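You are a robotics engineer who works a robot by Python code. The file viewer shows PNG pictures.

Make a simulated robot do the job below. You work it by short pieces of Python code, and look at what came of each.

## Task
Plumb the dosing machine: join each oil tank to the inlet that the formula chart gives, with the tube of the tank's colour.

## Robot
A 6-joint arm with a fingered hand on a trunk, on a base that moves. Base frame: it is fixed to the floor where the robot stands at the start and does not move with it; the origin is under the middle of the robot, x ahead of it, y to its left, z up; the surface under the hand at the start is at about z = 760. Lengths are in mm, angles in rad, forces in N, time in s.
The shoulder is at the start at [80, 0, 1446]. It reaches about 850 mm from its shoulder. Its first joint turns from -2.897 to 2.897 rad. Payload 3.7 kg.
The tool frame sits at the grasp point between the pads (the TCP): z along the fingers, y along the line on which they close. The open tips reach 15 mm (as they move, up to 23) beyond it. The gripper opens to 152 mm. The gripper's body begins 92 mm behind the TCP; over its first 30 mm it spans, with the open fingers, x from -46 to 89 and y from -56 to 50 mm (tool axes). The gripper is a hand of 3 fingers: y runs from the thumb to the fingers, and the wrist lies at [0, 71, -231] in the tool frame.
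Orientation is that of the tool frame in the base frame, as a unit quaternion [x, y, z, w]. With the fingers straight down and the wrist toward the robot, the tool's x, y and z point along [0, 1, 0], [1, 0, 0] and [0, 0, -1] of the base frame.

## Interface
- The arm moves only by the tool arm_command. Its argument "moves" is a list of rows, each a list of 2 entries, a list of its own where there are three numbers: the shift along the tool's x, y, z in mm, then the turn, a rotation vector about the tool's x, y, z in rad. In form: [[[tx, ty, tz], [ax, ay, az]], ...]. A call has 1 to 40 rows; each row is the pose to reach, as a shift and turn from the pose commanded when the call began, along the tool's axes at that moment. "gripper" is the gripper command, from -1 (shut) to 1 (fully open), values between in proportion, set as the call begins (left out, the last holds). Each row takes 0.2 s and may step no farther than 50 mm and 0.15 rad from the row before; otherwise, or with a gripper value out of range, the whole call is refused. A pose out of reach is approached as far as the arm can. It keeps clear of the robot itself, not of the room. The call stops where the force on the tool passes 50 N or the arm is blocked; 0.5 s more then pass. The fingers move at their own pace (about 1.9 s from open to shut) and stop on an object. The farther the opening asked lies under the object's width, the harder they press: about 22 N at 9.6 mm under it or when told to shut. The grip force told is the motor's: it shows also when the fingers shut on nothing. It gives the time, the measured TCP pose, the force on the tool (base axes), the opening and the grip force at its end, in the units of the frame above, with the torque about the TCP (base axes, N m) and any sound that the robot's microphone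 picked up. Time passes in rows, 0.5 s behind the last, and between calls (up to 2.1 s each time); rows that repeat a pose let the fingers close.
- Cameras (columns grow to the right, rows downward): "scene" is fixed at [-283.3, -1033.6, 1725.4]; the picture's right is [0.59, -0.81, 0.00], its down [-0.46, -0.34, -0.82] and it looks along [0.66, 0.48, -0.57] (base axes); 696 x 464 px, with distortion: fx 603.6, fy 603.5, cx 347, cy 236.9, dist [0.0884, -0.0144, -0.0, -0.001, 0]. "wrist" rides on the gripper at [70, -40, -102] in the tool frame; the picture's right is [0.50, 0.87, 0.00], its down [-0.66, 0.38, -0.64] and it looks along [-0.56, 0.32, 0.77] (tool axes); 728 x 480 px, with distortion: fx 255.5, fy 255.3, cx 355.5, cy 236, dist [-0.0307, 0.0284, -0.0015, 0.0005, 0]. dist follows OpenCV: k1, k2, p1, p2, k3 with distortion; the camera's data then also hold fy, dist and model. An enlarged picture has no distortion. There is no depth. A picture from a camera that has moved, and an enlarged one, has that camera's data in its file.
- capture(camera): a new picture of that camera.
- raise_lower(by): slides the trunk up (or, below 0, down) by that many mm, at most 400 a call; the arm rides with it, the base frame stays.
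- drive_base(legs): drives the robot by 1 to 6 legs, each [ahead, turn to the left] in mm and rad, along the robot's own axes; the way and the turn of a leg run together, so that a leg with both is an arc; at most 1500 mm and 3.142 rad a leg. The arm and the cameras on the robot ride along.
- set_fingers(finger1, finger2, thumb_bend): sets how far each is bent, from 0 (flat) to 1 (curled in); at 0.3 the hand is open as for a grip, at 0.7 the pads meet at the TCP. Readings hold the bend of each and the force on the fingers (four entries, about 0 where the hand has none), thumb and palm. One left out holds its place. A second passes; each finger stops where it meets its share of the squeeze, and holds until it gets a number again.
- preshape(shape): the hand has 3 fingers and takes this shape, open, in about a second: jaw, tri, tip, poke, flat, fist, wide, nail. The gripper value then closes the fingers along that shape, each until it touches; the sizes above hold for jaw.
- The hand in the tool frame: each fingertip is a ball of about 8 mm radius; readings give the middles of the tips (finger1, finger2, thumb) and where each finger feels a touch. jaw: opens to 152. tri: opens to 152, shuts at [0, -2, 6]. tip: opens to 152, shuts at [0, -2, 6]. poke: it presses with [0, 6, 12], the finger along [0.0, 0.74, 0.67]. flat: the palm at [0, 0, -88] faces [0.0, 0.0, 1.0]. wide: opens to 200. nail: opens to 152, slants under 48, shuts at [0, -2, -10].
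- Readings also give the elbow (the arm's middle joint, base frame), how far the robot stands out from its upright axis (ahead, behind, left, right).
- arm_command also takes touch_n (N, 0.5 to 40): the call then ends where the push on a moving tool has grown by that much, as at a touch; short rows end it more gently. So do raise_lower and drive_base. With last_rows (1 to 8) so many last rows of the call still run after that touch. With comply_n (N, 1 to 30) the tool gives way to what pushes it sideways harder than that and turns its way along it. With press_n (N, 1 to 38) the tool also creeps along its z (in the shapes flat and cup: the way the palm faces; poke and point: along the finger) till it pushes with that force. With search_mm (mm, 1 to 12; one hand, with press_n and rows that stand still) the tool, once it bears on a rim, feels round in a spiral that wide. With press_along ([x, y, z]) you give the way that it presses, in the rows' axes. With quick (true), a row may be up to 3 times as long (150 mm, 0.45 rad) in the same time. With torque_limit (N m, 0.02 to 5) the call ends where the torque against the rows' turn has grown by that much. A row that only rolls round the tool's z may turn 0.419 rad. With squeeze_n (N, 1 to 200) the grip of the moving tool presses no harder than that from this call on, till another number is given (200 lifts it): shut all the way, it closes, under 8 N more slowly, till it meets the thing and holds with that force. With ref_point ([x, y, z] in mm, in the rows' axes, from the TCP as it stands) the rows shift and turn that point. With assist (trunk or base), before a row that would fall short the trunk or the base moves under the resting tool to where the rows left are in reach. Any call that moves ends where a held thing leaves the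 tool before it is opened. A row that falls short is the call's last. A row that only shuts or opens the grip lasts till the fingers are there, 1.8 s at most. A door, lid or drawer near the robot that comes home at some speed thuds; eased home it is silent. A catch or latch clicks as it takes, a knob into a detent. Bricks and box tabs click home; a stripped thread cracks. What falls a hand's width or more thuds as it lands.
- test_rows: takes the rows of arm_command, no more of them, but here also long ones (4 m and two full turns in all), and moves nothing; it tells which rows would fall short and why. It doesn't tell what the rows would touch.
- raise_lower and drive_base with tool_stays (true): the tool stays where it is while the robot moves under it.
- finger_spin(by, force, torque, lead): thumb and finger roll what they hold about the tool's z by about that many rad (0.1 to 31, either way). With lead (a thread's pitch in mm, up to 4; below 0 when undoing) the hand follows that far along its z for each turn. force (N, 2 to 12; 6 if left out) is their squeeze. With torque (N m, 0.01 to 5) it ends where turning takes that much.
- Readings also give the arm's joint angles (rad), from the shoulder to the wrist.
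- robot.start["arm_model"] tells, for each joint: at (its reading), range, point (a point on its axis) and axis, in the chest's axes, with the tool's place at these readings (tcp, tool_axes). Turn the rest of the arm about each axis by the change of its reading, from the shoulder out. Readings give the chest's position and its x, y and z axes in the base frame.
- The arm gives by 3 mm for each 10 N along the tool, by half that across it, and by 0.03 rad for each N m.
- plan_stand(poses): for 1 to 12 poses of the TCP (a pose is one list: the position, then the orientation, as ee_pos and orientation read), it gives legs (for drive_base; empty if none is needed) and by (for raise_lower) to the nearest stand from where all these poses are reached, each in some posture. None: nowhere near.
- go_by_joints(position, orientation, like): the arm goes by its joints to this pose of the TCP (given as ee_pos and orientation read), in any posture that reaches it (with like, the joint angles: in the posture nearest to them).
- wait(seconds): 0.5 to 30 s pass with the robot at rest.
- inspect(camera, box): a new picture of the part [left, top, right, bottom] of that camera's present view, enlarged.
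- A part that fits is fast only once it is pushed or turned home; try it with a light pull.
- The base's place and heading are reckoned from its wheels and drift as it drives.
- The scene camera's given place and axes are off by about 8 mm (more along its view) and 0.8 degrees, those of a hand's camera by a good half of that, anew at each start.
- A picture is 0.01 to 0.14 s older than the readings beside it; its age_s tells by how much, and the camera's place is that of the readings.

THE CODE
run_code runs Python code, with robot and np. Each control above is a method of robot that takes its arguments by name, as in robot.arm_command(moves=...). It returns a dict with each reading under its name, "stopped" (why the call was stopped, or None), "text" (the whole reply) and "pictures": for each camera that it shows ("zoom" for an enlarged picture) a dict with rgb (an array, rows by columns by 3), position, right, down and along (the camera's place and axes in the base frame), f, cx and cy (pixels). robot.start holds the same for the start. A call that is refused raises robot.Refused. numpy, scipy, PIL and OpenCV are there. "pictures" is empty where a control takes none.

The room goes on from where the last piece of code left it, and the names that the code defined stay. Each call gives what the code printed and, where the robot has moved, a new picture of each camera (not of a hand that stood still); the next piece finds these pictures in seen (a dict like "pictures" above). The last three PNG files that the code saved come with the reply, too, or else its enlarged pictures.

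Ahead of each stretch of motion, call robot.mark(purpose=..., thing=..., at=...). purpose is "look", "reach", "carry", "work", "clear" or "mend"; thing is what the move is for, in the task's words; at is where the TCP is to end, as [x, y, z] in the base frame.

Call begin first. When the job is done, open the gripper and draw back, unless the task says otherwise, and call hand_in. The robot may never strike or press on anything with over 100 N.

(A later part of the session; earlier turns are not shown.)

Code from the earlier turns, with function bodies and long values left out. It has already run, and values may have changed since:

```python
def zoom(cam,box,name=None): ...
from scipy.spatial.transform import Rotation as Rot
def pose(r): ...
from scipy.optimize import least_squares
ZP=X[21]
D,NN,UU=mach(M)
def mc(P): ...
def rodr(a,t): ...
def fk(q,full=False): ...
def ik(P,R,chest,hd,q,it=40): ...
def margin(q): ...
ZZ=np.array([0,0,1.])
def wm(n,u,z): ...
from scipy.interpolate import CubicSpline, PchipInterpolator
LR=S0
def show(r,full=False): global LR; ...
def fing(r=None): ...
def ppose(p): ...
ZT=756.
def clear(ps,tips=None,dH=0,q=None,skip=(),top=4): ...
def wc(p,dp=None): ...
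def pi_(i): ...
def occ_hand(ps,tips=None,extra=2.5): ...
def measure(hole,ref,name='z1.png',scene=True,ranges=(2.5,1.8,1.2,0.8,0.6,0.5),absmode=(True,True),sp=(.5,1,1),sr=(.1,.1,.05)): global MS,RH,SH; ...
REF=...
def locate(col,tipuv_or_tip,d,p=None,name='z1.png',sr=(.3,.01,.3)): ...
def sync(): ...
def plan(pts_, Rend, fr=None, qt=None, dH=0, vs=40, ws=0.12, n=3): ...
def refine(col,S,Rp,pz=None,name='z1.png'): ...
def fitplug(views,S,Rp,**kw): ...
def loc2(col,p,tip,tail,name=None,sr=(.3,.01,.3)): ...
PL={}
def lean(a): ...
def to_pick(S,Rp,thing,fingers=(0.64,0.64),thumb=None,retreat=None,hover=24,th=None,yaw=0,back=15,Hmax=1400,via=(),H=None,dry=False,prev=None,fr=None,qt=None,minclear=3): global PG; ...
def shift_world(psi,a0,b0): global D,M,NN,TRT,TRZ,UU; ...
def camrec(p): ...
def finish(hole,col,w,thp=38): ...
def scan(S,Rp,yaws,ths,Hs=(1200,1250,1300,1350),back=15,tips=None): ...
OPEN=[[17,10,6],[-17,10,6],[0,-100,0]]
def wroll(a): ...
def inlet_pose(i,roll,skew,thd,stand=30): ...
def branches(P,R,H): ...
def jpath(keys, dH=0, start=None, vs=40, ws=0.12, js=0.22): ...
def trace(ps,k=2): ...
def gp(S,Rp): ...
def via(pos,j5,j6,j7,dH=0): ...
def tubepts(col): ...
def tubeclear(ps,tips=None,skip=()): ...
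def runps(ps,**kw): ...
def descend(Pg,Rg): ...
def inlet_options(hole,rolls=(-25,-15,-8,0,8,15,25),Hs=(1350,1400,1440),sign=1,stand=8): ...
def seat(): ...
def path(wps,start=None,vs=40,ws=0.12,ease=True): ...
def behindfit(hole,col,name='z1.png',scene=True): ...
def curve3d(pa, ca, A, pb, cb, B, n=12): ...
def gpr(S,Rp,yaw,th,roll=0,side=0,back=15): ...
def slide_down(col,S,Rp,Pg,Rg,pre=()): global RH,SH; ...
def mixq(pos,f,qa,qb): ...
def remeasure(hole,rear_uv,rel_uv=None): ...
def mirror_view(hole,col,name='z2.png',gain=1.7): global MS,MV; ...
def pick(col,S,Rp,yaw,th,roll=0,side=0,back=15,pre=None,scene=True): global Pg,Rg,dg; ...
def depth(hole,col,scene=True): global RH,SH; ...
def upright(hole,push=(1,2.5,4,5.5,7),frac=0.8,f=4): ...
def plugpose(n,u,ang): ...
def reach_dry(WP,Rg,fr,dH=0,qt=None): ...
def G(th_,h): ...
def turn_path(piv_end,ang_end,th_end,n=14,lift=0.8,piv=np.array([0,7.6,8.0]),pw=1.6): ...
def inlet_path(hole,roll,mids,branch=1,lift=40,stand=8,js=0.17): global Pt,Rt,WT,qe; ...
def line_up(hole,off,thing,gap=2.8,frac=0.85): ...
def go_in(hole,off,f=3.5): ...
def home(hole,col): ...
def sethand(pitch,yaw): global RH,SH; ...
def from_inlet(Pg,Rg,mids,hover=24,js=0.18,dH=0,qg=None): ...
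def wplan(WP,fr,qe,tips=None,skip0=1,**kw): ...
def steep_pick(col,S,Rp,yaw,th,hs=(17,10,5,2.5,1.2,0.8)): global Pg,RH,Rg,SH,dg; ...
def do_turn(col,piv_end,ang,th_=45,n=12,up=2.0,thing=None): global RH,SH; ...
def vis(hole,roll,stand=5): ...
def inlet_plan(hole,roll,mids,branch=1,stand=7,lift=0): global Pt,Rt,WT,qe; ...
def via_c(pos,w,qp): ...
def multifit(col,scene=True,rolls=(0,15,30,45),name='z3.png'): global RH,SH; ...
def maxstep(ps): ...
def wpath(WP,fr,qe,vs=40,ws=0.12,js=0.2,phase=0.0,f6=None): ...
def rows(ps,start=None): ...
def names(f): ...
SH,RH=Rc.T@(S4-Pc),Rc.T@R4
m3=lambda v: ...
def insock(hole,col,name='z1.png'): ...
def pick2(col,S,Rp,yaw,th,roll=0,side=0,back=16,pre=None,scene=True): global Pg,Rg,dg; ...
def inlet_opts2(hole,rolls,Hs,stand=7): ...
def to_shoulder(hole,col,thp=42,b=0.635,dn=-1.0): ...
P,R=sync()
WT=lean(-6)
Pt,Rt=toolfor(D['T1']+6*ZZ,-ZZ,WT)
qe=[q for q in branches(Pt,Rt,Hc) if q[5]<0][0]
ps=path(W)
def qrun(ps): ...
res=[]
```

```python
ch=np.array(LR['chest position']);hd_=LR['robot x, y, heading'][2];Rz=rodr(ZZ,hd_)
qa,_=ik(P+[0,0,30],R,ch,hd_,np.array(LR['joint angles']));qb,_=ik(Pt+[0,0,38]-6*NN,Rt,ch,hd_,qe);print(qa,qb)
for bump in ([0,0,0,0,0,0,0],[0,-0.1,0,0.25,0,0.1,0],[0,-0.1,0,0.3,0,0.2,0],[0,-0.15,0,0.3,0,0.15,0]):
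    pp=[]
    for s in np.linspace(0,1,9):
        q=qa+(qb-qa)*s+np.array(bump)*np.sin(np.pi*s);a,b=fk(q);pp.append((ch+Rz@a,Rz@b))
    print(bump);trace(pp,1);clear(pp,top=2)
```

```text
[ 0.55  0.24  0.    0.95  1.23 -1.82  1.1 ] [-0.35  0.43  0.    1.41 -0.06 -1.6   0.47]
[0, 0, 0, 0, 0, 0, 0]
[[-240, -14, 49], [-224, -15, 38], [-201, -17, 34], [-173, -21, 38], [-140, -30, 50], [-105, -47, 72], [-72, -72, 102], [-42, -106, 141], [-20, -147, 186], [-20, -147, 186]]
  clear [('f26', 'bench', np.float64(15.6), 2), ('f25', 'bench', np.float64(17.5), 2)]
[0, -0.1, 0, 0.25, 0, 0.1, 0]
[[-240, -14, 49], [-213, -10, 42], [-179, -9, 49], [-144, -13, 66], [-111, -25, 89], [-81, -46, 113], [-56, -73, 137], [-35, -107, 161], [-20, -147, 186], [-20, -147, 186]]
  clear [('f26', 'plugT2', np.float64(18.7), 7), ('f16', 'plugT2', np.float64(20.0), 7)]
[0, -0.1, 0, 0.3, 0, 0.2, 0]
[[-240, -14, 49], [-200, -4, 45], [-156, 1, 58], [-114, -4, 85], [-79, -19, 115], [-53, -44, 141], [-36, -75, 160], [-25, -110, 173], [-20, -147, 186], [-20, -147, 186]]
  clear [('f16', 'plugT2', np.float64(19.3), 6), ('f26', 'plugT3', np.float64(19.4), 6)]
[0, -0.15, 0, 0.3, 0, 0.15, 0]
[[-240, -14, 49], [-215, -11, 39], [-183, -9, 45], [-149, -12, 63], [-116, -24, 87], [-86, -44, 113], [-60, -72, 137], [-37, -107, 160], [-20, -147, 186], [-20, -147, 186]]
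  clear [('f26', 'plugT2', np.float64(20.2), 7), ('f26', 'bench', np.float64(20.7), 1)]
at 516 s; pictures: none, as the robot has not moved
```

```python
def posik(Pw,q):
    q=np.array(q,float);tgt=Rz.T@(Pw-ch)
    def res_(x):
        qq=q.copy();qq[[0,1,3]]=x;return fk(qq)[0]-tgt
    r=least_squares(res_,q[[0,1,3]]);q[[0,1,3]]=r.x;return q,np.linalg.norm(r.fun)
def qpath(QW,vs=40,ws=0.12,js=0.2):
    QW=np.array(QW);FF=[fk(q) for q in QW]
    t=np.r_[0,np.cumsum([max(np.linalg.norm(FF[i+1][0]-FF[i][0])/vs,Rot.from_matrix(FF[i+1][1]@FF[i][1].T).magnitude()/ws,0.5) for i in range(len(QW)-1)])]
    Q=PchipInterpolator(t,QW)(np.linspace(0,t[-1],160));FF=[fk(q) for q in Q];pp=np.array([a for a,_ in FF]);rr=Rot.from_matrix(np.array([b for _,b in FF]))
    dl=np.linalg.norm(np.diff(pp,axis=0),axis=1);L=np.cumsum(dl);v=np.minimum(vs,np.minimum(6+0.5*(L[-1]-L),16+0.8*L))
    c=np.r_[0,np.cumsum(np.maximum.reduce([dl/v,(rr[1:]*rr[:-1].inv()).magnitude()/ws,np.abs(np.diff(Q,axis=0)).max(1)/js])+1e-9)]
    n=int(np.ceil(c[-1]));qs=PchipInterpolator(c,Q)(np.arange(1,n+1)/n*c[-1]);return [(ch+Rz@fk(q)[0],Rz@fk(q)[1]) for q in qs],qs
q00,_=ik(P,R,ch,hd_,np.array(LR['joint angles']));qe2,_=ik(Pt,Rt,ch,hd_,qe);qc,_=ik(Pt+[0,0,12],Rt,ch,hd_,qe)
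QW=[q00,qa]
for (n_,u_,h_),s,j6 in [((-165,-30,125),0.35,-1.75),((-75,-95,200),0.72,-1.7)]:
    q=qa+(qb-qa)*s;q[5]=j6;q[3]=1.7;q[1]=0.05;q,e=posik(wm(n_,u_,ZT+h_),q);print(q,e);QW.append(q)
QW+=[qb,qc,qe2]
ps,qs=qpath(QW);trace(ps,1);print(min(margin(q) for q in qs));clear(ps[2:]);print(maxstep(ps))
print([ (mc(p+r@(SH+12*RH[:,0]))-[0,0,ZT]).round().astype(int).tolist() for p,r in ps[-9:]])
print(robot.test_rows(moves=rows(ps))['text'].split('\n')[0])
```

```text
[ 0.2   0.07  0.    1.72  0.78 -1.75  0.88] 1.7053025658242404e-13
[-0.16  0.23  0.    1.78  0.3  -1.7   0.65] 1.8474111129762605e-13
[[-241, -15, 39], [-232, -9, 56], [-218, -3, 70], [-208, -1, 83], [-199, -1, 94], [-191, -3, 103], [-185, -8, 111], [-178, -13, 117], [-173, -19, 122], [-167, -27, 125], [-161, -35, 126], [-149, -43, 133], [-134, -53, 144], [-118, -64, 157], [-101, -76, 173], [-83, -89, 191], [-66, -102, 208], [-50, -115, 216], [-36, -129, 216], [-24, -142, 206], [-19, -147, 181], [-15, -147, 165], [-14, -147, 155], [-14, -147, 148], [-14, -147, 148]]
0.19046413978614218
  clear [('f25', 'plugT2', np.float64(15.0), 21), ('f15', 'plugT0', np.float64(15.0), 21), ('f24', 'plugT2', np.float64(15.0), 21), ('f14', 'plugT0', np.float64(15.7), 21)]
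(0.11628661989066373, np.float64(28.09873646440256))
[[-71, -95, 161], [-53, -107, 179], [-36, -118, 186], [-21, -129, 187], [-9, -141, 177], [-5, -145, 151], [-1, -145, 136], [0, -145, 125], [0, -145, 119]]
every row is in reach
at 516 s; pictures: scene, wrist
```

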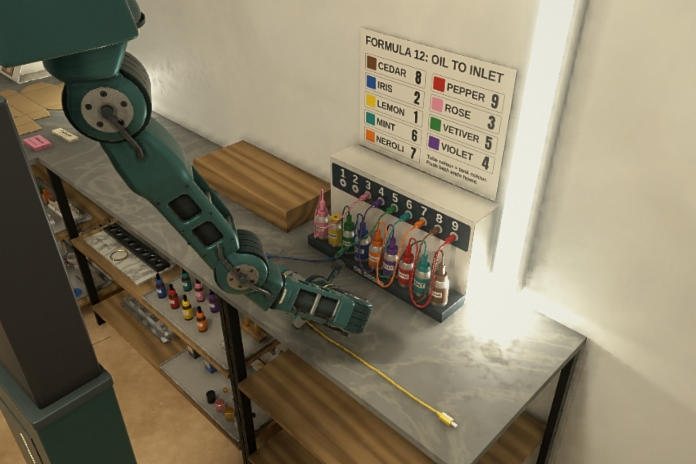

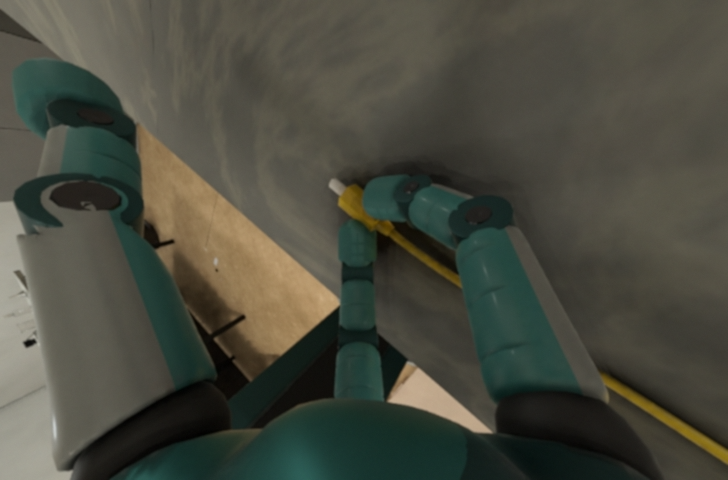

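```python
robot.mark(purpose='carry',thing='yellow tube plug to the lemon tank',at=Pt.tolist())
runps(ps);fing()
off=measure('T1',REF['yellow'])
```

```text
t 521.4 stop None pos [743.2, -230.1, 909.1] F [-0.5, 0.4, -1.2] T [0.02, 0.01, -0.02] H 1402.0 q [-0.353, 0.443, 0.0, 1.243, -0.054, -1.456, 0.475]
  > touch: [[5.9, 8.7, 6.2], [-6.5, 7.8, 7.9], -]
  bend [0.68, 0.67, 0.24] ff [6.3, 6.0, 0.1, 0.0, 0.0, 0.1] tips [[10.9, 5.6, 5.6], [-12.2, 7.1, 5.1], [0.0, -107.9, -4.9]] w 98.5 gf 6.4
inhand tip [ -2.03 -15.42  28.66] pitch 34.2 yaw -2.7 {'n': [51, 36], 'rms': 0.051, 'shift': [-0.0, 0.0, 3.1, 1.77], 'rot': [0.4, -2.4, -0.5]} hole w 0.66 r 3.42 s 0.76 r 3.16
  hole-tip (n,u,z) wrist+pose [-2.06  1.66 -6.97]
  hole-tip (n,u,z) two views  [ 0.04  3.16 -8.17] skew [0.3, 0.3] [0.5, 0.5]
  plug dir (n,u,z) [-0.04 -0.01 -1.  ] pose [ 743.85 -231.3   909.57] [743.2, -230.1, 909.1]
at 522 s; pictures: scene, wrist, z1.png
```

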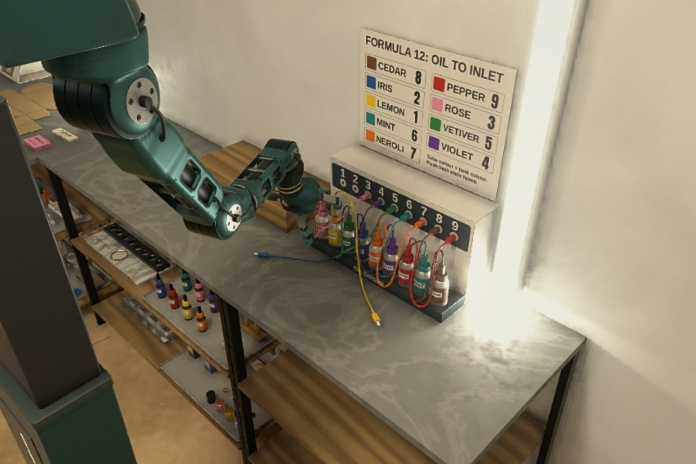

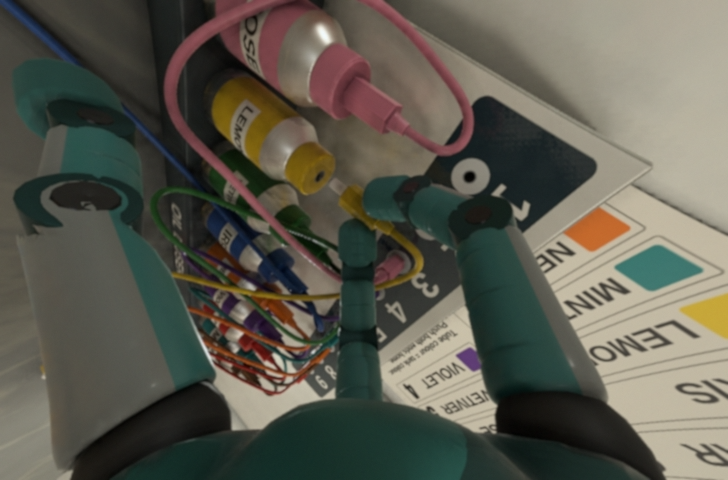

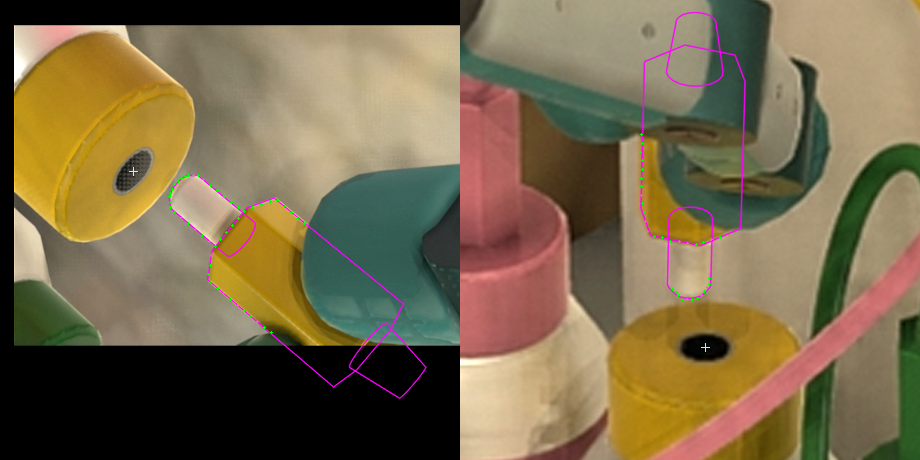

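```python
line_up('T1',off,'yellow tube plug into the lemon tank');fing()
off=measure('T1',REF['yellow'])
```

```text
t 522.6 stop None pos [742.2, -233.1, 904.2] F [0.0, -0.9, -0.2] T [-0.04, 0.01, 0.0] H 1402.0 q [-0.358, 0.414, 0.0, 1.248, -0.079, -1.398, 0.482]
  > touch: [[5.3, 7.9, 6.7], [-6.9, 7.5, 7.6], -]
  bend [0.68, 0.67, 0.24] ff [6.1, 5.8, 0.1, 0.0, 0.0, 0.2] tips [[10.9, 5.6, 5.6], [-12.2, 7.1, 5.1], [0.0, -107.9, -4.9]] w 98.5 gf 6.3
inhand tip [ -1.93 -15.48  28.52] pitch 34.2 yaw -2.6 {'n': [51, 38], 'rms': 0.049, 'shift': [-0.0, 0.0, 2.77, 0.41], 'rot': [0.2, -0.0, -0.0]} hole w 0.28 r 3.46 s 0.62 r 3.21
  hole-tip (n,u,z) wrist+pose [-1.26 -1.5  -2.08]
  hole-tip (n,u,z) two views  [ 0.42 -0.34 -2.9 ] skew [0.2, 0.2] [0.1, 0.1]
  plug dir (n,u,z) [-0.   -0.01 -1.  ] pose [ 742.37 -233.66  904.74] [742.2, -233.1, 904.2]
at 523 s; pictures: scene, wrist, z1.png
```

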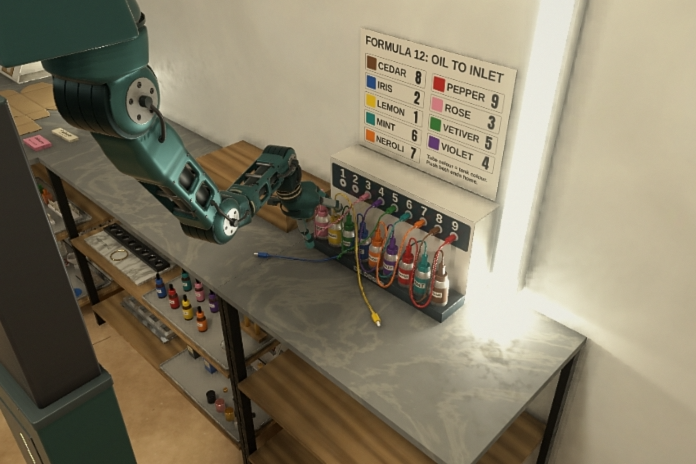

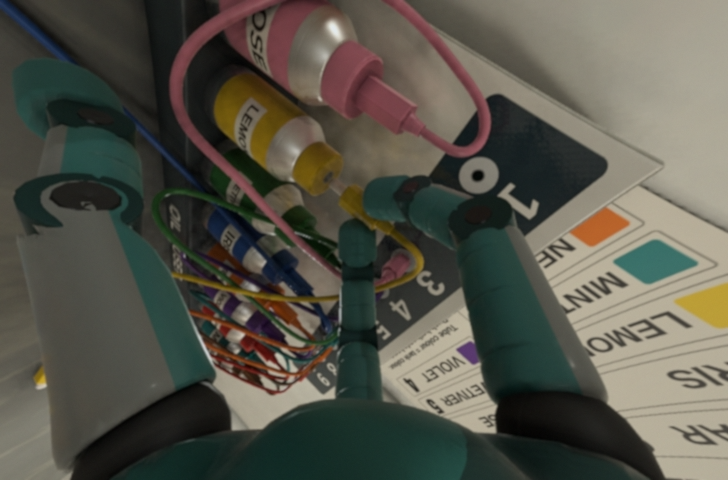

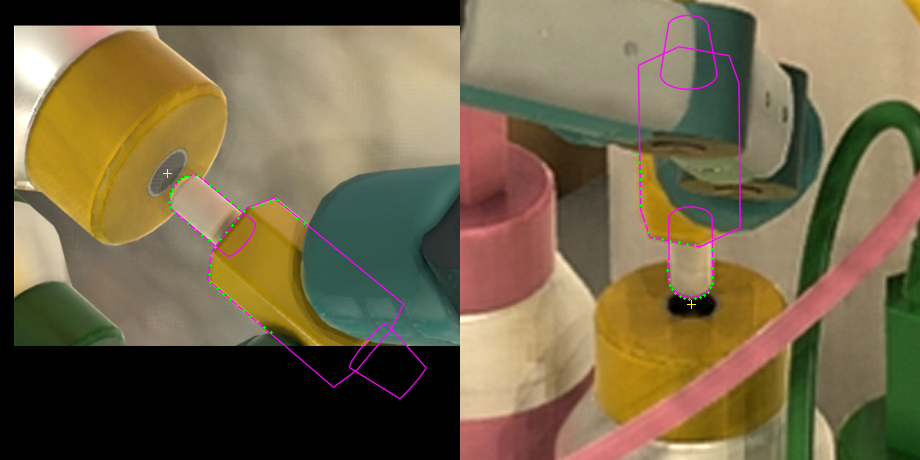

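```python
go_in('T1',off,f=4)
```

```text
t 524.9 stop stopped in row 9: the force on the tool changed by as much as was asked; the commanded pose now lies on the row's line, as far along as the tool got pos [741.5, -232.5, 896.4] F [0.0, -0.3, -0.5] T [-0.02, 0.06, -0.02] H 1401.9 q [-0.358, 0.419, 0.0, 1.21, -0.079, -1.367, 0.485]
  > touch: [[4.9, 7.9, 9.5], [-6.5, 8.5, 9.6], -]
  bend [0.69, 0.68, 0.24] ff [7.1, 6.9, 0.1, 0.0, 0.1, 0.1] tips [[10.5, 5.9, 4.4], [-10.7, 6.7, 4.2], [0.0, -107.9, -4.9]] w 98.1 gf 7.2
moved 5.818913203636043 deep by the arm
at 526 s; pictures: scene, wrist, z1.png, z2.png
```

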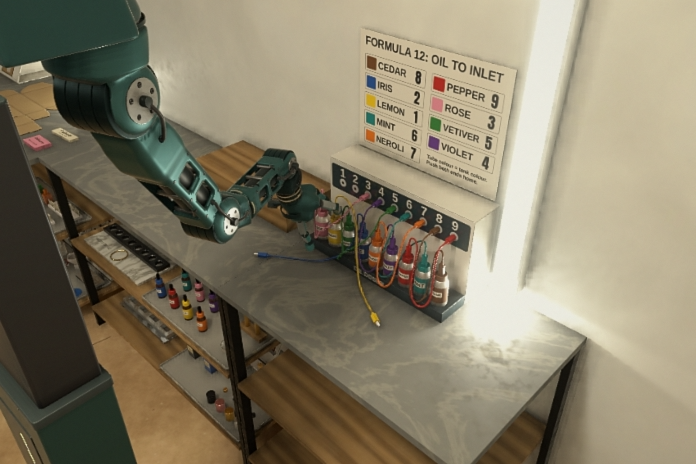

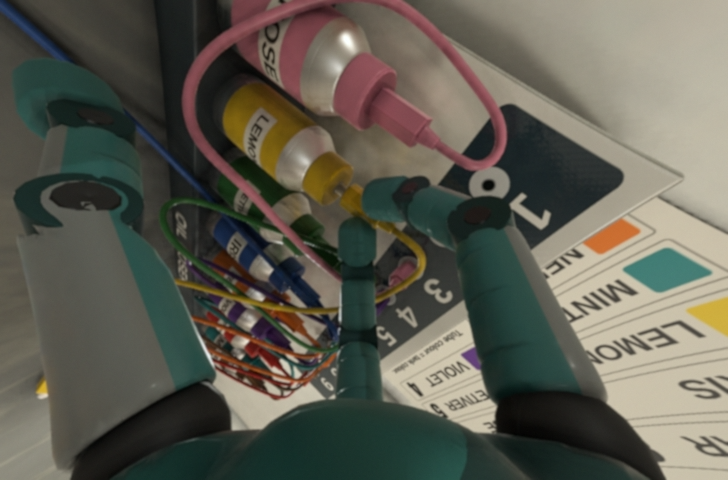

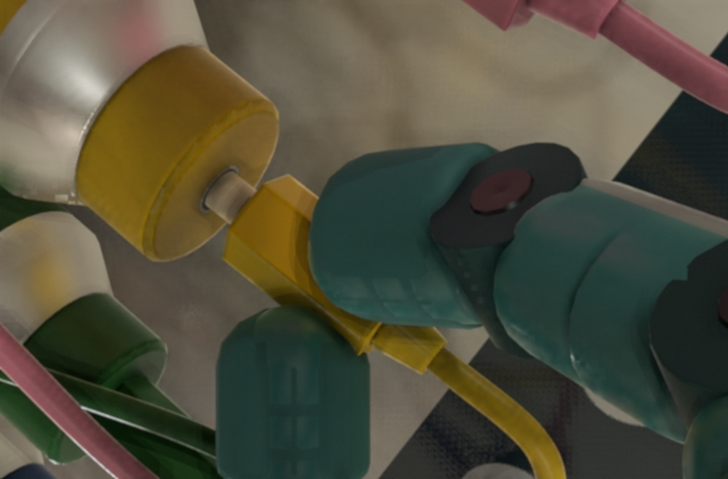

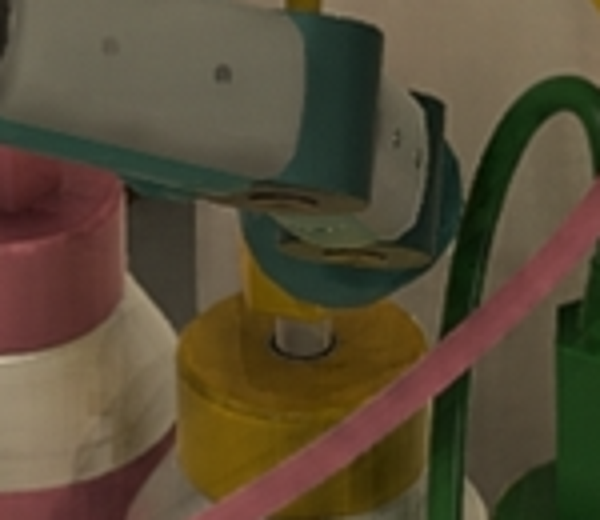

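```python
print(to_shoulder('T1','yellow',thp=38,b=0.642))
```

```text
t 528.7 stop None pos [742.7, -232.5, 895.7] F [0.4, -0.2, -0.4] T [0.01, -0.03, 0.0] H 1402.0 q [-0.358, 0.419, 0.0, 1.211, -0.079, -1.367, 0.485]
shoulder-hole [1.34 1.8  6.22] moved in hand [-0.11  0.1   0.46] dir [-0.06  0.02 -1.  ] {'n': [51], 'rms': 0.054, 'shift': [0.0, -0.0], 'rot': [3.5, -2.8, 2.0]}
rows 2 ok True margin 0.52 maxstep 0.06 min|j6| 1.43 elbow z 1111 end [-0.35  0.49  0.    1.18 -0.1  -1.48  0.47]
  clear [('f25', 'plugT2', np.float64(6.3), 2), ('f24', 'plugT2', np.float64(6.6), 2), ('f14', 'plugT0', np.float64(7.7), 2), ('f15', 'plugT0', np.float64(8.4), 2)]
t 531.1 stop None pos [748.8, -233.6, 910.8] F [-0.3, -0.8, 0.2] T [-0.01, 0.01, -0.02] H 1401.2 q [-0.358, 0.489, 0.0, 1.185, -0.094, -1.487, 0.471]
t 532.9 stop None pos [749.3, -234.0, 911.1] F [0.5, 1.0, 0.3] T [-0.03, 0.02, -0.02] H 1401.3 q [-0.356, 0.49, 0.0, 1.182, -0.094, -1.485, 0.469]
  > touch: [[4.3, -2.0, 6.8], -, -]
  bend [0.73, 0.72, 0.19] ff [1.0, 0.1, 0.1, 0.0, 0.0, 0.0] tips [[5.3, 2.9, -0.3], [-5.9, 3.8, 0.6], [0.4, -106.5, -4.1]] w 93.8 gf 0.1
True
at 533 s; pictures: scene, wrist, z1.png, z2.png, z3.png
```

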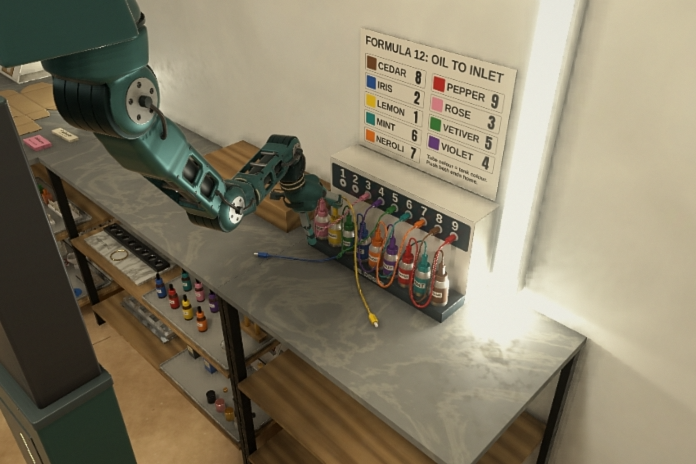

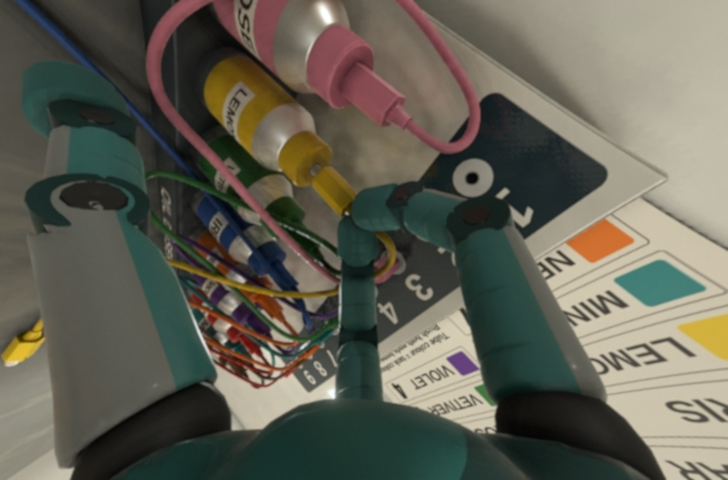

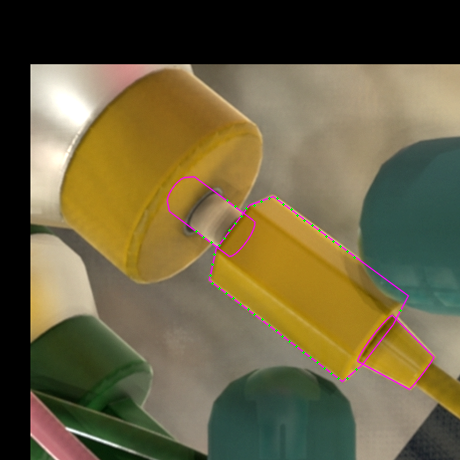

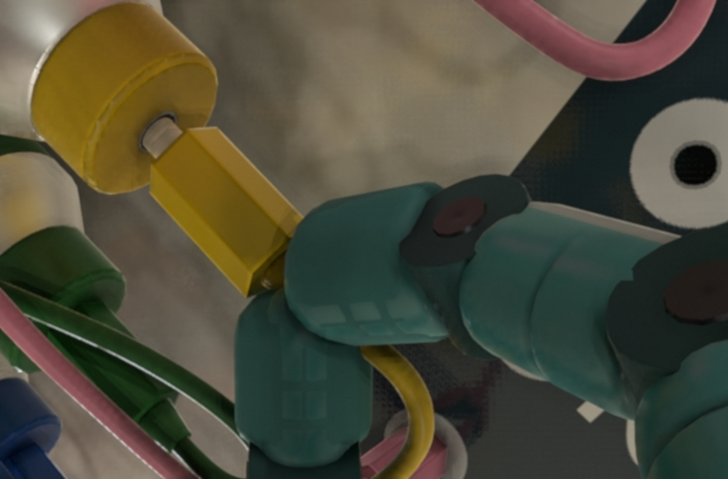

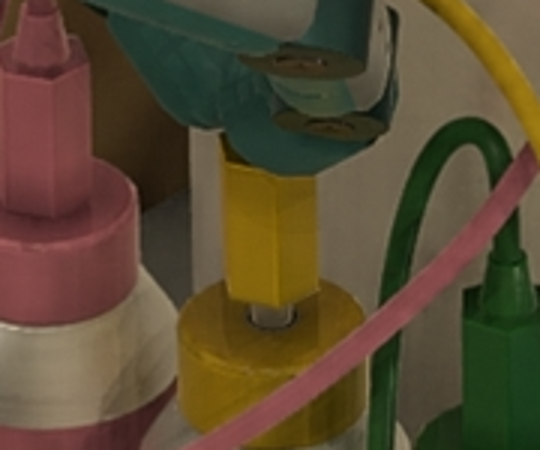

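```python
home('T1','yellow')
```

```text
t 535.4 stop stopped in row 10: the force on the tool changed by as much as was asked; the commanded pose now lies on the row's line, as far along as the tool got pos [752.7, -233.7, 903.5] F [0.3, 0.2, 4.1] T [0.03, -0.06, -0.04] H 1401.6 q [-0.36, 0.49, 0.0, 1.138, -0.101, -1.415, 0.48]
  > touch: [[2.0, -2.0, 6.0], [-4.4, -0.4, 6.1], -]
  > heard: snap
went 6.9
  bend [0.73, 0.72, 0.18] ff [2.3, 2.2, 0.1, 0.0, 0.0, 0.0] tips [[5.0, 2.9, -1.5], [-6.4, 4.5, -0.3], [-0.1, -104.7, -2.8]] w 93.4 gf 2.3
t 536.3 stop stopped in row 3: the held thing left the tool; the commanded pose is now the measured one pos [752.2, -233.1, 903.8] F [-0.3, 0.6, -3.0] T [0.01, 0.03, 0.01] H 1402.0 q [-0.358, 0.487, 0.0, 1.152, -0.099, -1.429, 0.478]
['T0', 'T2', 'T3', 'T7', 'T8', 'I7', 'T6', 'I8', 'T5', 'I3', 'I5', 'T4', 'I6', 'I2', 'I4', 'T1']
at 536 s; pictures: scene, wrist, z2.png, z3.png
```

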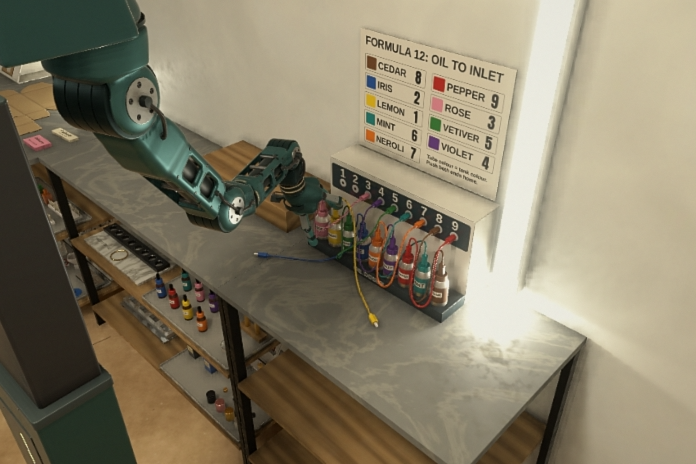

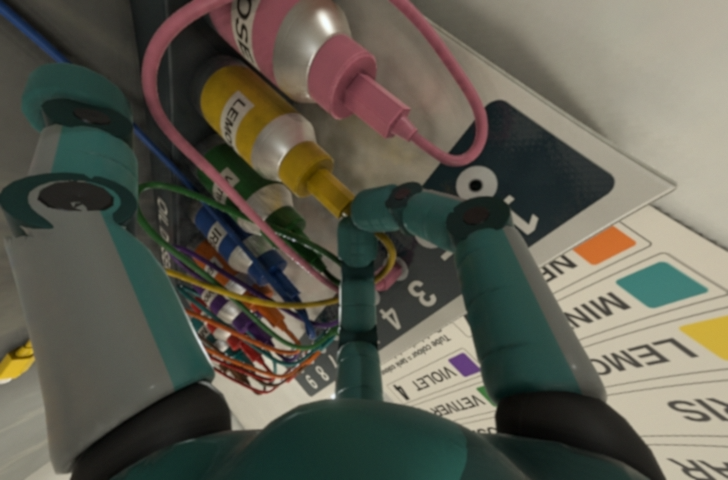

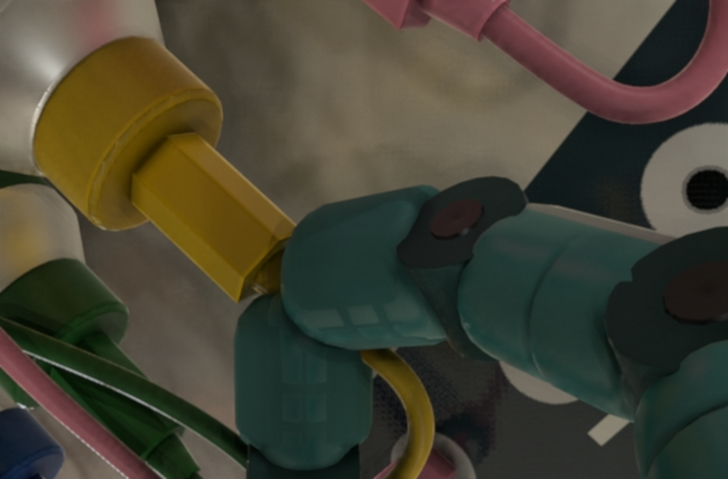

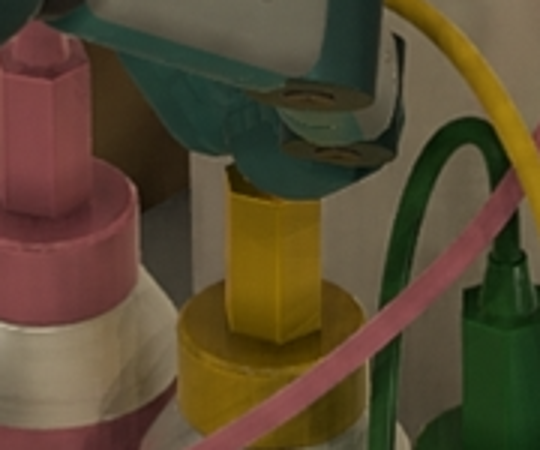

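```python
Pc,Rc=sync()
robot.mark(purpose='clear',thing='yellow tube plug in the lemon tank',at=(Pc+42*WT).tolist())
show(robot.set_fingers(finger1=0.64,finger2=0.64));fing()
Sb0,Rb0,_=PL['blueL']
Sb,Rb,pzb=locate('blue',Sb0+12*Rb0[:,0],Rb0[:,0],name='z1.png')
pz0=zoom('scene',[345,295,405,335],'z2.png')
scan(Sb,Rb,(-8,-13),(36,40),Hs=(1150,1200,1250,1300),tips=OPEN)
```

```text
t 537.5 stop None pos [752.1, -233.0, 904.2] F [-0.2, 0.7, -0.4] T [-0.01, -0.05, -0.01] H 1402.0 q [-0.36, 0.487, 0.0, 1.154, -0.099, -1.431, 0.478]
  bend [0.64, 0.65, 0.2] ff [0.1, 0.0, 0.0, 0.0, 0.0, 0.0] tips [[16.7, 11.1, 5.8], [-15.9, 8.6, 6.0], [0.0, -107.5, -5.3]] w 103.2 gf 0.1
blue S [619.   -78.67 766.51] m [-158.71 -278.86  766.51] dir n,u -0.539 -0.842 {'n': [77], 'rms': 0.067, 'shift': [-0.0, 0.0], 'rot': [3.7, -0.1, -3.1]}
-8 36 ['1150 m0.17 j4 1.1', '1200 m0.21 j4 0.9', '1250 m0.29 j4 0.5', '--']  clear [('wrist', 'plugT2', np.float64(12.0), 0), ('wrist', 'plugT3', np.float64(21.3), 0)]
-8 40 ['1150 m0.17 j4 1.0', '1200 m0.20 j4 0.8', '--', '--']  clear [('wrist', 'plugT2', np.float64(5.1), 0), ('wrist', 'plugT3', np.float64(10.5), 0)]
-13 36 ['1150 m0.23 j4 1.2', '1200 m0.27 j4 1.0', '1250 m0.33 j4 0.7', '--']  clear [('wrist', 'plugT2', np.float64(26.9), 0), ('wrist', 'plugT3', np.float64(32.3), 0)]
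-13 40 ['1150 m0.23 j4 1.1', '1200 m0.27 j4 0.9', '1250 m0.32 j4 0.6', '--']  clear [('wrist', 'plugT2', np.float64(22.1), 0), ('wrist', 'plugT3', np.float64(23.6), 0)]
at 538 s; pictures: scene, wrist, z1.png, z2.png
```

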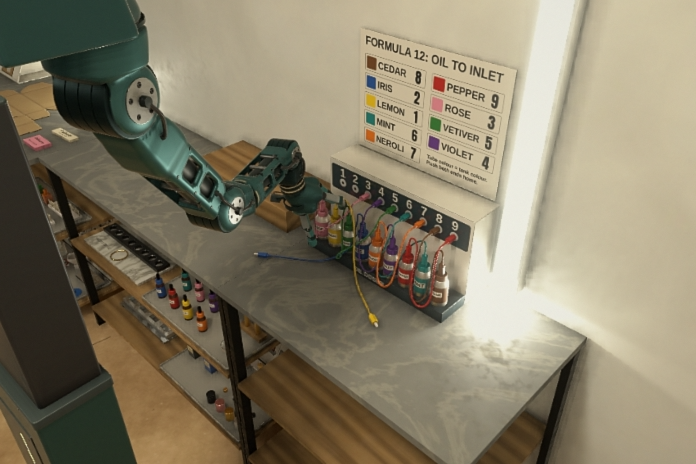

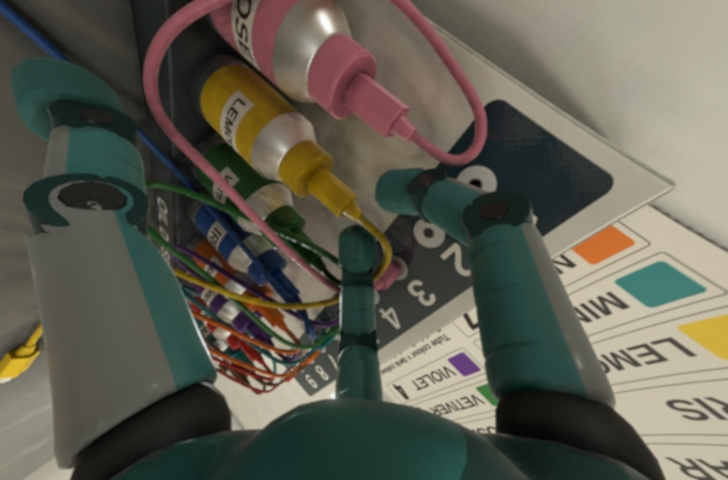

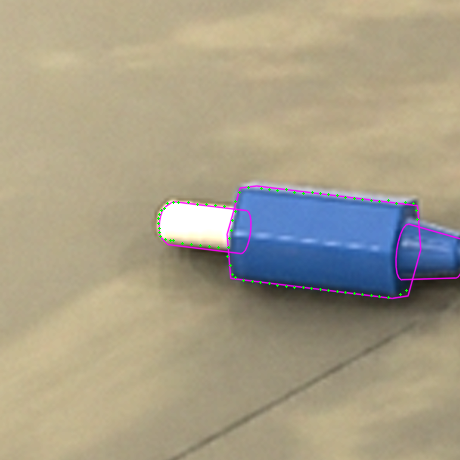

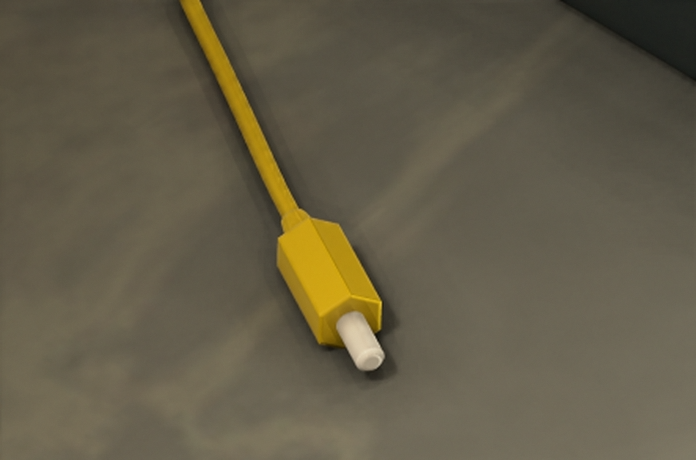

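```python
Syr,Ryr,pzr=loc2('yellow',pz0,(372,360),(292,215),name='z1.png')
Pg,Rg,dg=gpr(Sb,Rb,-13,38,0,0,16)
P,R=sync();ch=np.array(LR['chest position']);Hc=ch[2];hd_=LR['robot x, y, heading'][2];Rz=rodr(ZZ,hd_)
Pe=Pg+[0,0,22+Hc-1240]
qb=[q for q in branches(Pe,Rg,Hc) if q[5]<0][0];qb,_=ik(Pe,Rg,ch,hd_,qb)
q00,_=ik(P,R,ch,hd_,np.array(LR['joint angles']));qa,_=ik(P+45*WT,R,ch,hd_,q00);print(q00,qa,qb)
q=qa+(qb-qa)*0.45;q[3]=1.5;q,e=posik(wm(-115,-190,ZT+185),q);print(q,e)
ps,qs=qpath([q00,qa,q,qb]);trace(ps,1);print(min(margin(q) for q in qs));clear(ps[1:],tips=OPEN);print(maxstep(ps))
print(robot.test_rows(moves=rows(ps))['text'].split('\n')[0])
print([ (mc(p+r@np.array([0,-107,-5]))-[0,0,ZT]).round().astype(int).tolist() for p,r in ps[::2]])
```

```text
yellow S [ 579.27 -477.67  766.51] m [-138.95  121.63  766.51] dir n,u -0.461 0.888 {'n': [76], 'rms': 0.084, 'shift': [0.0, 0.0], 'rot': [-6.9, 0.1, -0.6]}
[-0.35  0.49  0.    1.16 -0.1  -1.43  0.48] [-0.4   0.35  0.    1.38 -0.11 -1.53  0.52] [-0.16  0.64  0.    0.88  1.35 -1.72  1.49]
[-0.29  0.22  0.    1.74  0.55 -1.62  0.95] 1.632702903446565e-13
[[-29, -150, 144], [-54, -146, 155], [-64, -146, 164], [-73, -150, 169], [-81, -156, 173], [-89, -164, 177], [-97, -173, 181], [-106, -182, 184], [-116, -191, 185], [-125, -200, 184], [-133, -209, 183], [-139, -219, 182], [-143, -227, 181], [-146, -236, 180], [-148, -243, 181], [-149, -249, 183], [-150, -255, 186], [-150, -260, 191], [-150, -264, 198], [-151, -267, 204], [-151, -267, 204]]
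0.28251008463706917
  clear [('f16', 'plugT1', np.float64(29.9), 0), ('f26', 'plugT1', np.float64(34.0), 0), ('f15', 'plugT1', np.float64(35.2), 0), ('f15', 'plugT0', np.float64(36.0), 0)]
(0.11450663680808448, np.float64(27.334652001537663))
every row is in reach
[[-97, -156, 62], [-129, -170, 82], [-146, -202, 102], [-163, -236, 125], [-183, -267, 150], [-201, -292, 172], [-208, -312, 193], [-206, -326, 214], [-198, -336, 237], [-184, -342, 263]]
at 538 s; pictures: scene, wrist, z1.png
```

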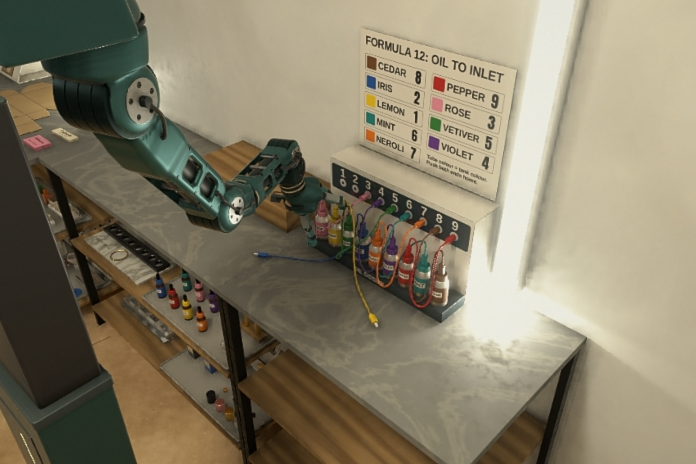

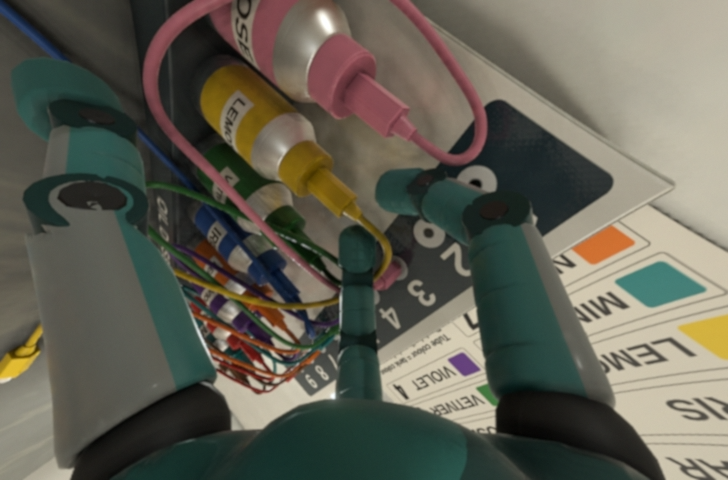

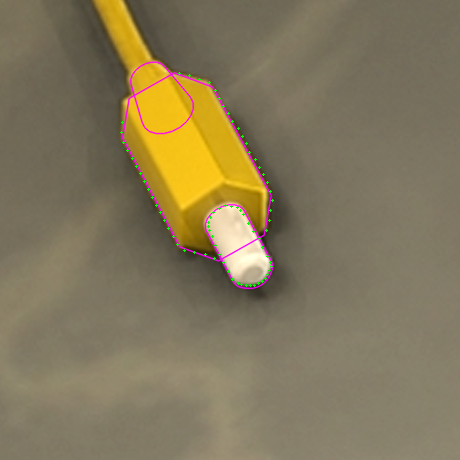

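```python
robot.mark(purpose='reach',thing='blue tube free plug',at=Pg.tolist())
runps(ps)
P,R=sync();assert np.linalg.norm(P-Pe)<6
dz=round(Pg[2]+23-P[2]);print(dz);clear([(P+[0,0,dz],R)],dH=dz,top=3)
show(robot.raise_lower(by=dz));fing()
S2,R2=refine('blue',Sb,Rb,pzb,name='z1.png');print(mc(S2),R2[:,0]@NN)
```

```text
t 542.0 stop None pos [625.0, -90.3, 962.0] F [-0.1, 0.7, 0.3] T [0.01, 0.02, -0.01] H 1402.0 q [-0.166, 0.642, 0.0, 0.876, 1.353, -1.723, 1.489]
-160
  clear [('f16', 'bench', np.float64(24.2), 0), ('f26', 'bench', np.float64(24.7), 0), ('f15', 'bench', np.float64(25.1), 0)]
t 544.5 stop None pos [624.2, -93.4, 803.6] F [0.4, -0.3, 0.6] T [0.01, 0.03, -0.01] H 1242.5 q [-0.166, 0.642, 0.0, 0.873, 1.353, -1.721, 1.485]
  bend [0.64, 0.64, 0.2] ff [0.0, 0.0, 0.1, 0.0, 0.0, 0.0] tips [[16.7, 11.1, 5.8], [-17.4, 10.3, 5.5], [0.0, -107.5, -5.3]] w 103.2 gf 0.0
refined by [ 0.51 -2.86  0.01] {'n': [55], 'rms': 0.056, 'shift': [-0.0, -0.0], 'rot': [-1.6, -0.1, 0.8]}
[-157.78 -276.1   766.52] -0.5509044140912857
at 544 s; pictures: scene, wrist, z1.png
```

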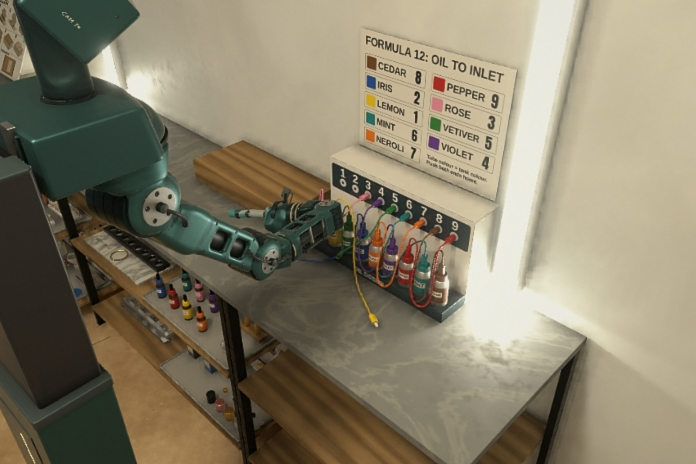

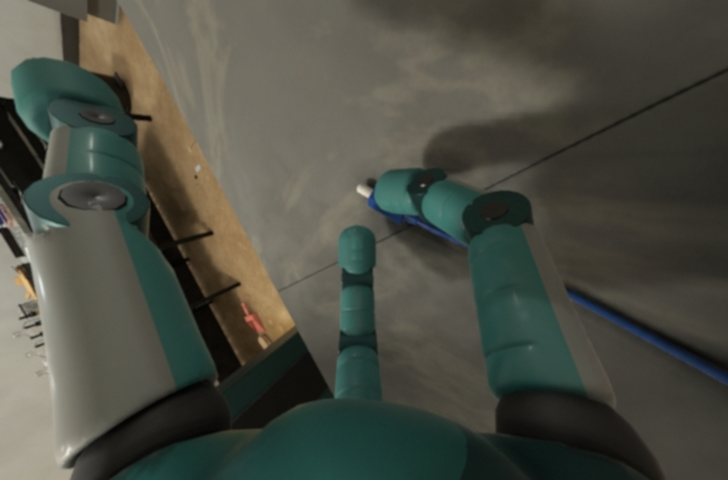

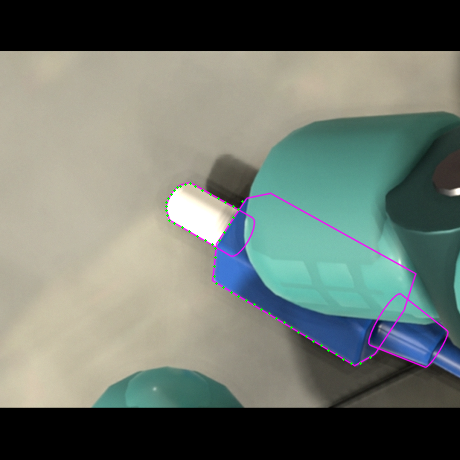

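```python
pick2('blue',S2,R2,-13,38,0,0,15.5,scene=False)
```

```text
rows 8 ok True margin 0.28 maxstep 0.07 min|j6| 1.70 elbow z 994 end [-0.16  0.7   0.    0.65  1.32 -1.7   1.32]
t 546.7 stop stopped in row 7: the force on the tool changed by as much as was asked; the commanded pose now lies on the row's line, as far along as the tool got pos [626.0, -92.9, 781.0] F [1.5, -0.8, 2.1] T [-0.03, 0.01, -0.02] H 1242.5 q [-0.162, 0.684, 0.0, 0.707, 1.33, -1.702, 1.349]
  > touch: [-, [-12.7, 13.5, 16.5], -]
  z over plan 1.0 [0.0, 2.1, 0.0, 0.0, 0.0, 0.1]
between fingers: mid [ 0.47  9.57 10.47] dir [-0.24 -0.77  0.59] {'n': [56], 'rms': 0.078, 'shift': [0.0, -0.0], 'rot': [-3.2, -0.0, 0.9]}
t 547.9 stop None pos [625.5, -93.3, 781.6] F [0.1, 0.3, 0.8] T [0.02, -0.01, 0.0] H 1242.5 q [-0.164, 0.684, 0.0, 0.705, 1.33, -1.7, 1.347]
  > touch: [[4.2, 9.9, 7.6], [-12.2, 12.4, 12.4], -]
  bend [0.69, 0.64, 0.2] ff [0.5, 0.9, 0.1, 0.0, 0.1, 0.0] tips [[11.5, 6.1, 4.5], [-17.2, 10.3, 5.4], [0.0, -107.5, -5.3]] w 99.1 gf 0.9
t 549.0 stop None pos [625.5, -93.5, 782.1] F [0.2, -0.2, 1.9] T [0.01, 0.04, 0.03] H 1242.5 q [-0.164, 0.684, 0.0, 0.705, 1.33, -1.7, 1.349]
  > touch: [[2.3, 7.1, 11.2], [-10.7, 9.0, 8.7], -]
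  bend [0.71, 0.65, 0.2] ff [10.5, 10.9, 0.0, 0.1, 0.0, 0.1] tips [[6.6, 3.6, 3.2], [-15.3, 8.9, 5.9], [0.0, -107.5, -5.3]] w 96.4 gf 10.9
inhand mid [-3.91  9.81 10.5 ] tip [ -9.87 -11.35  26.18] pitch 36.5 yaw -12.8 {'n': [40], 'rms': 0.064, 'shift': [-0.0, 0.0], 'rot': [-11.3, -0.9, -1.5]}
pinch 15.6 behind the shoulder, 6.9 off the axis
at 549 s; pictures: scene, wrist, z2.png, z3.png
```

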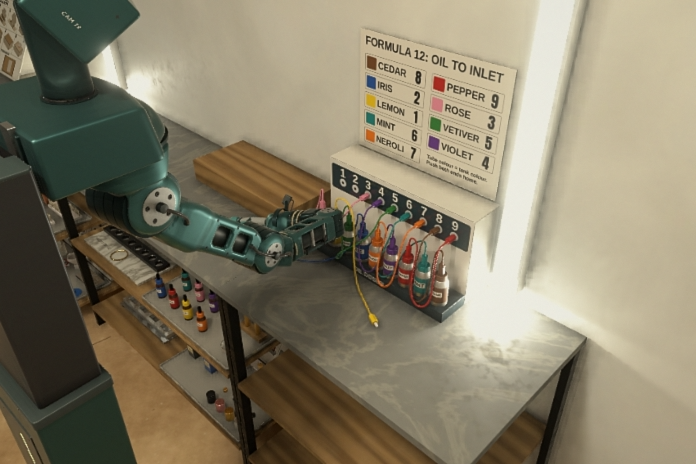

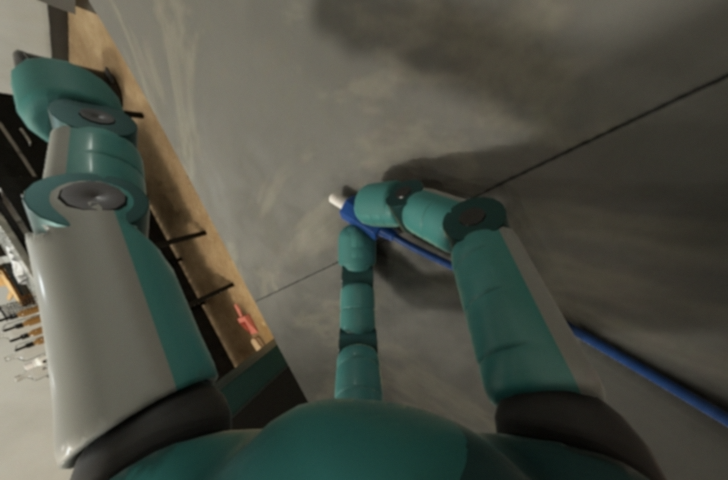

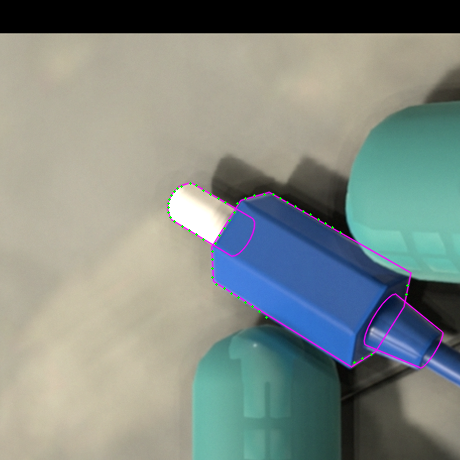

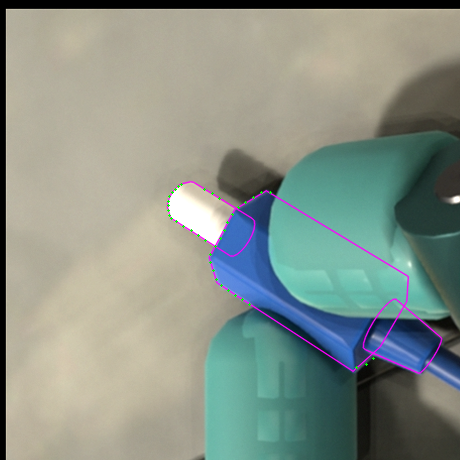

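```python
Pc,Rc=pose(LR)
robot.mark(purpose='mend',thing='blue tube free plug',at=Pc.tolist())
show(robot.set_fingers(finger1=0.658,finger2=0.66));fing()
LZ=zoom('wrist',[315,150,445,270]);Pc,Rc=ppose(LZ);S=Pc+Rc@SH
S4,R4,inf=fitplug([(LZ,wc(LZ))],np.r_[S[:2],ZP],R2,sp=(3,3,.4),sr=(.1,.02,.1),occ=occ_hand((Pc,Rc),extra=0.5),ref=REF['blue'],name='z2.png')
SH,RH=Rc.T@(S4-Pc),Rc.T@R4;print('mid',SH-15*RH[:,0],'dir',RH[:,0],pi_(inf))
for t_ in LR['fingertips'][:2]:
    X=Pc+Rc@np.array(t_);print('tip in plug frame',R4.T@(X-S4),'h',X[2]-ZT)
```

```text
t 550.3 stop None pos [625.5, -93.3, 781.6] F [0.3, -0.6, 0.1] T [-0.01, 0.01, 0.02] H 1242.5 q [-0.164, 0.684, 0.0, 0.705, 1.33, -1.7, 1.347]
  bend [0.64, 0.67, 0.2] ff [0.1, 0.0, 0.1, 0.1, 0.1, 0.0] tips [[17.2, 10.7, 5.9], [-13.2, 7.8, 5.2], [0.0, -107.5, -5.3]] w 103.6 gf 0.1
mid [ 4.   10.09 10.57] dir [-0.46 -0.71  0.53] {'n': [7], 'rms': 0.123, 'shift': [-0.0, 0.0], 'rot': [1.1, -0.2, 14.2]}
tip in plug frame [-23.98  -9.96   4.1 ] h 9.527641852333204
tip in plug frame [-8.3  16.26  4.55] h 11.703713982868976
at 550 s; pictures: scene, wrist, z2.png
```

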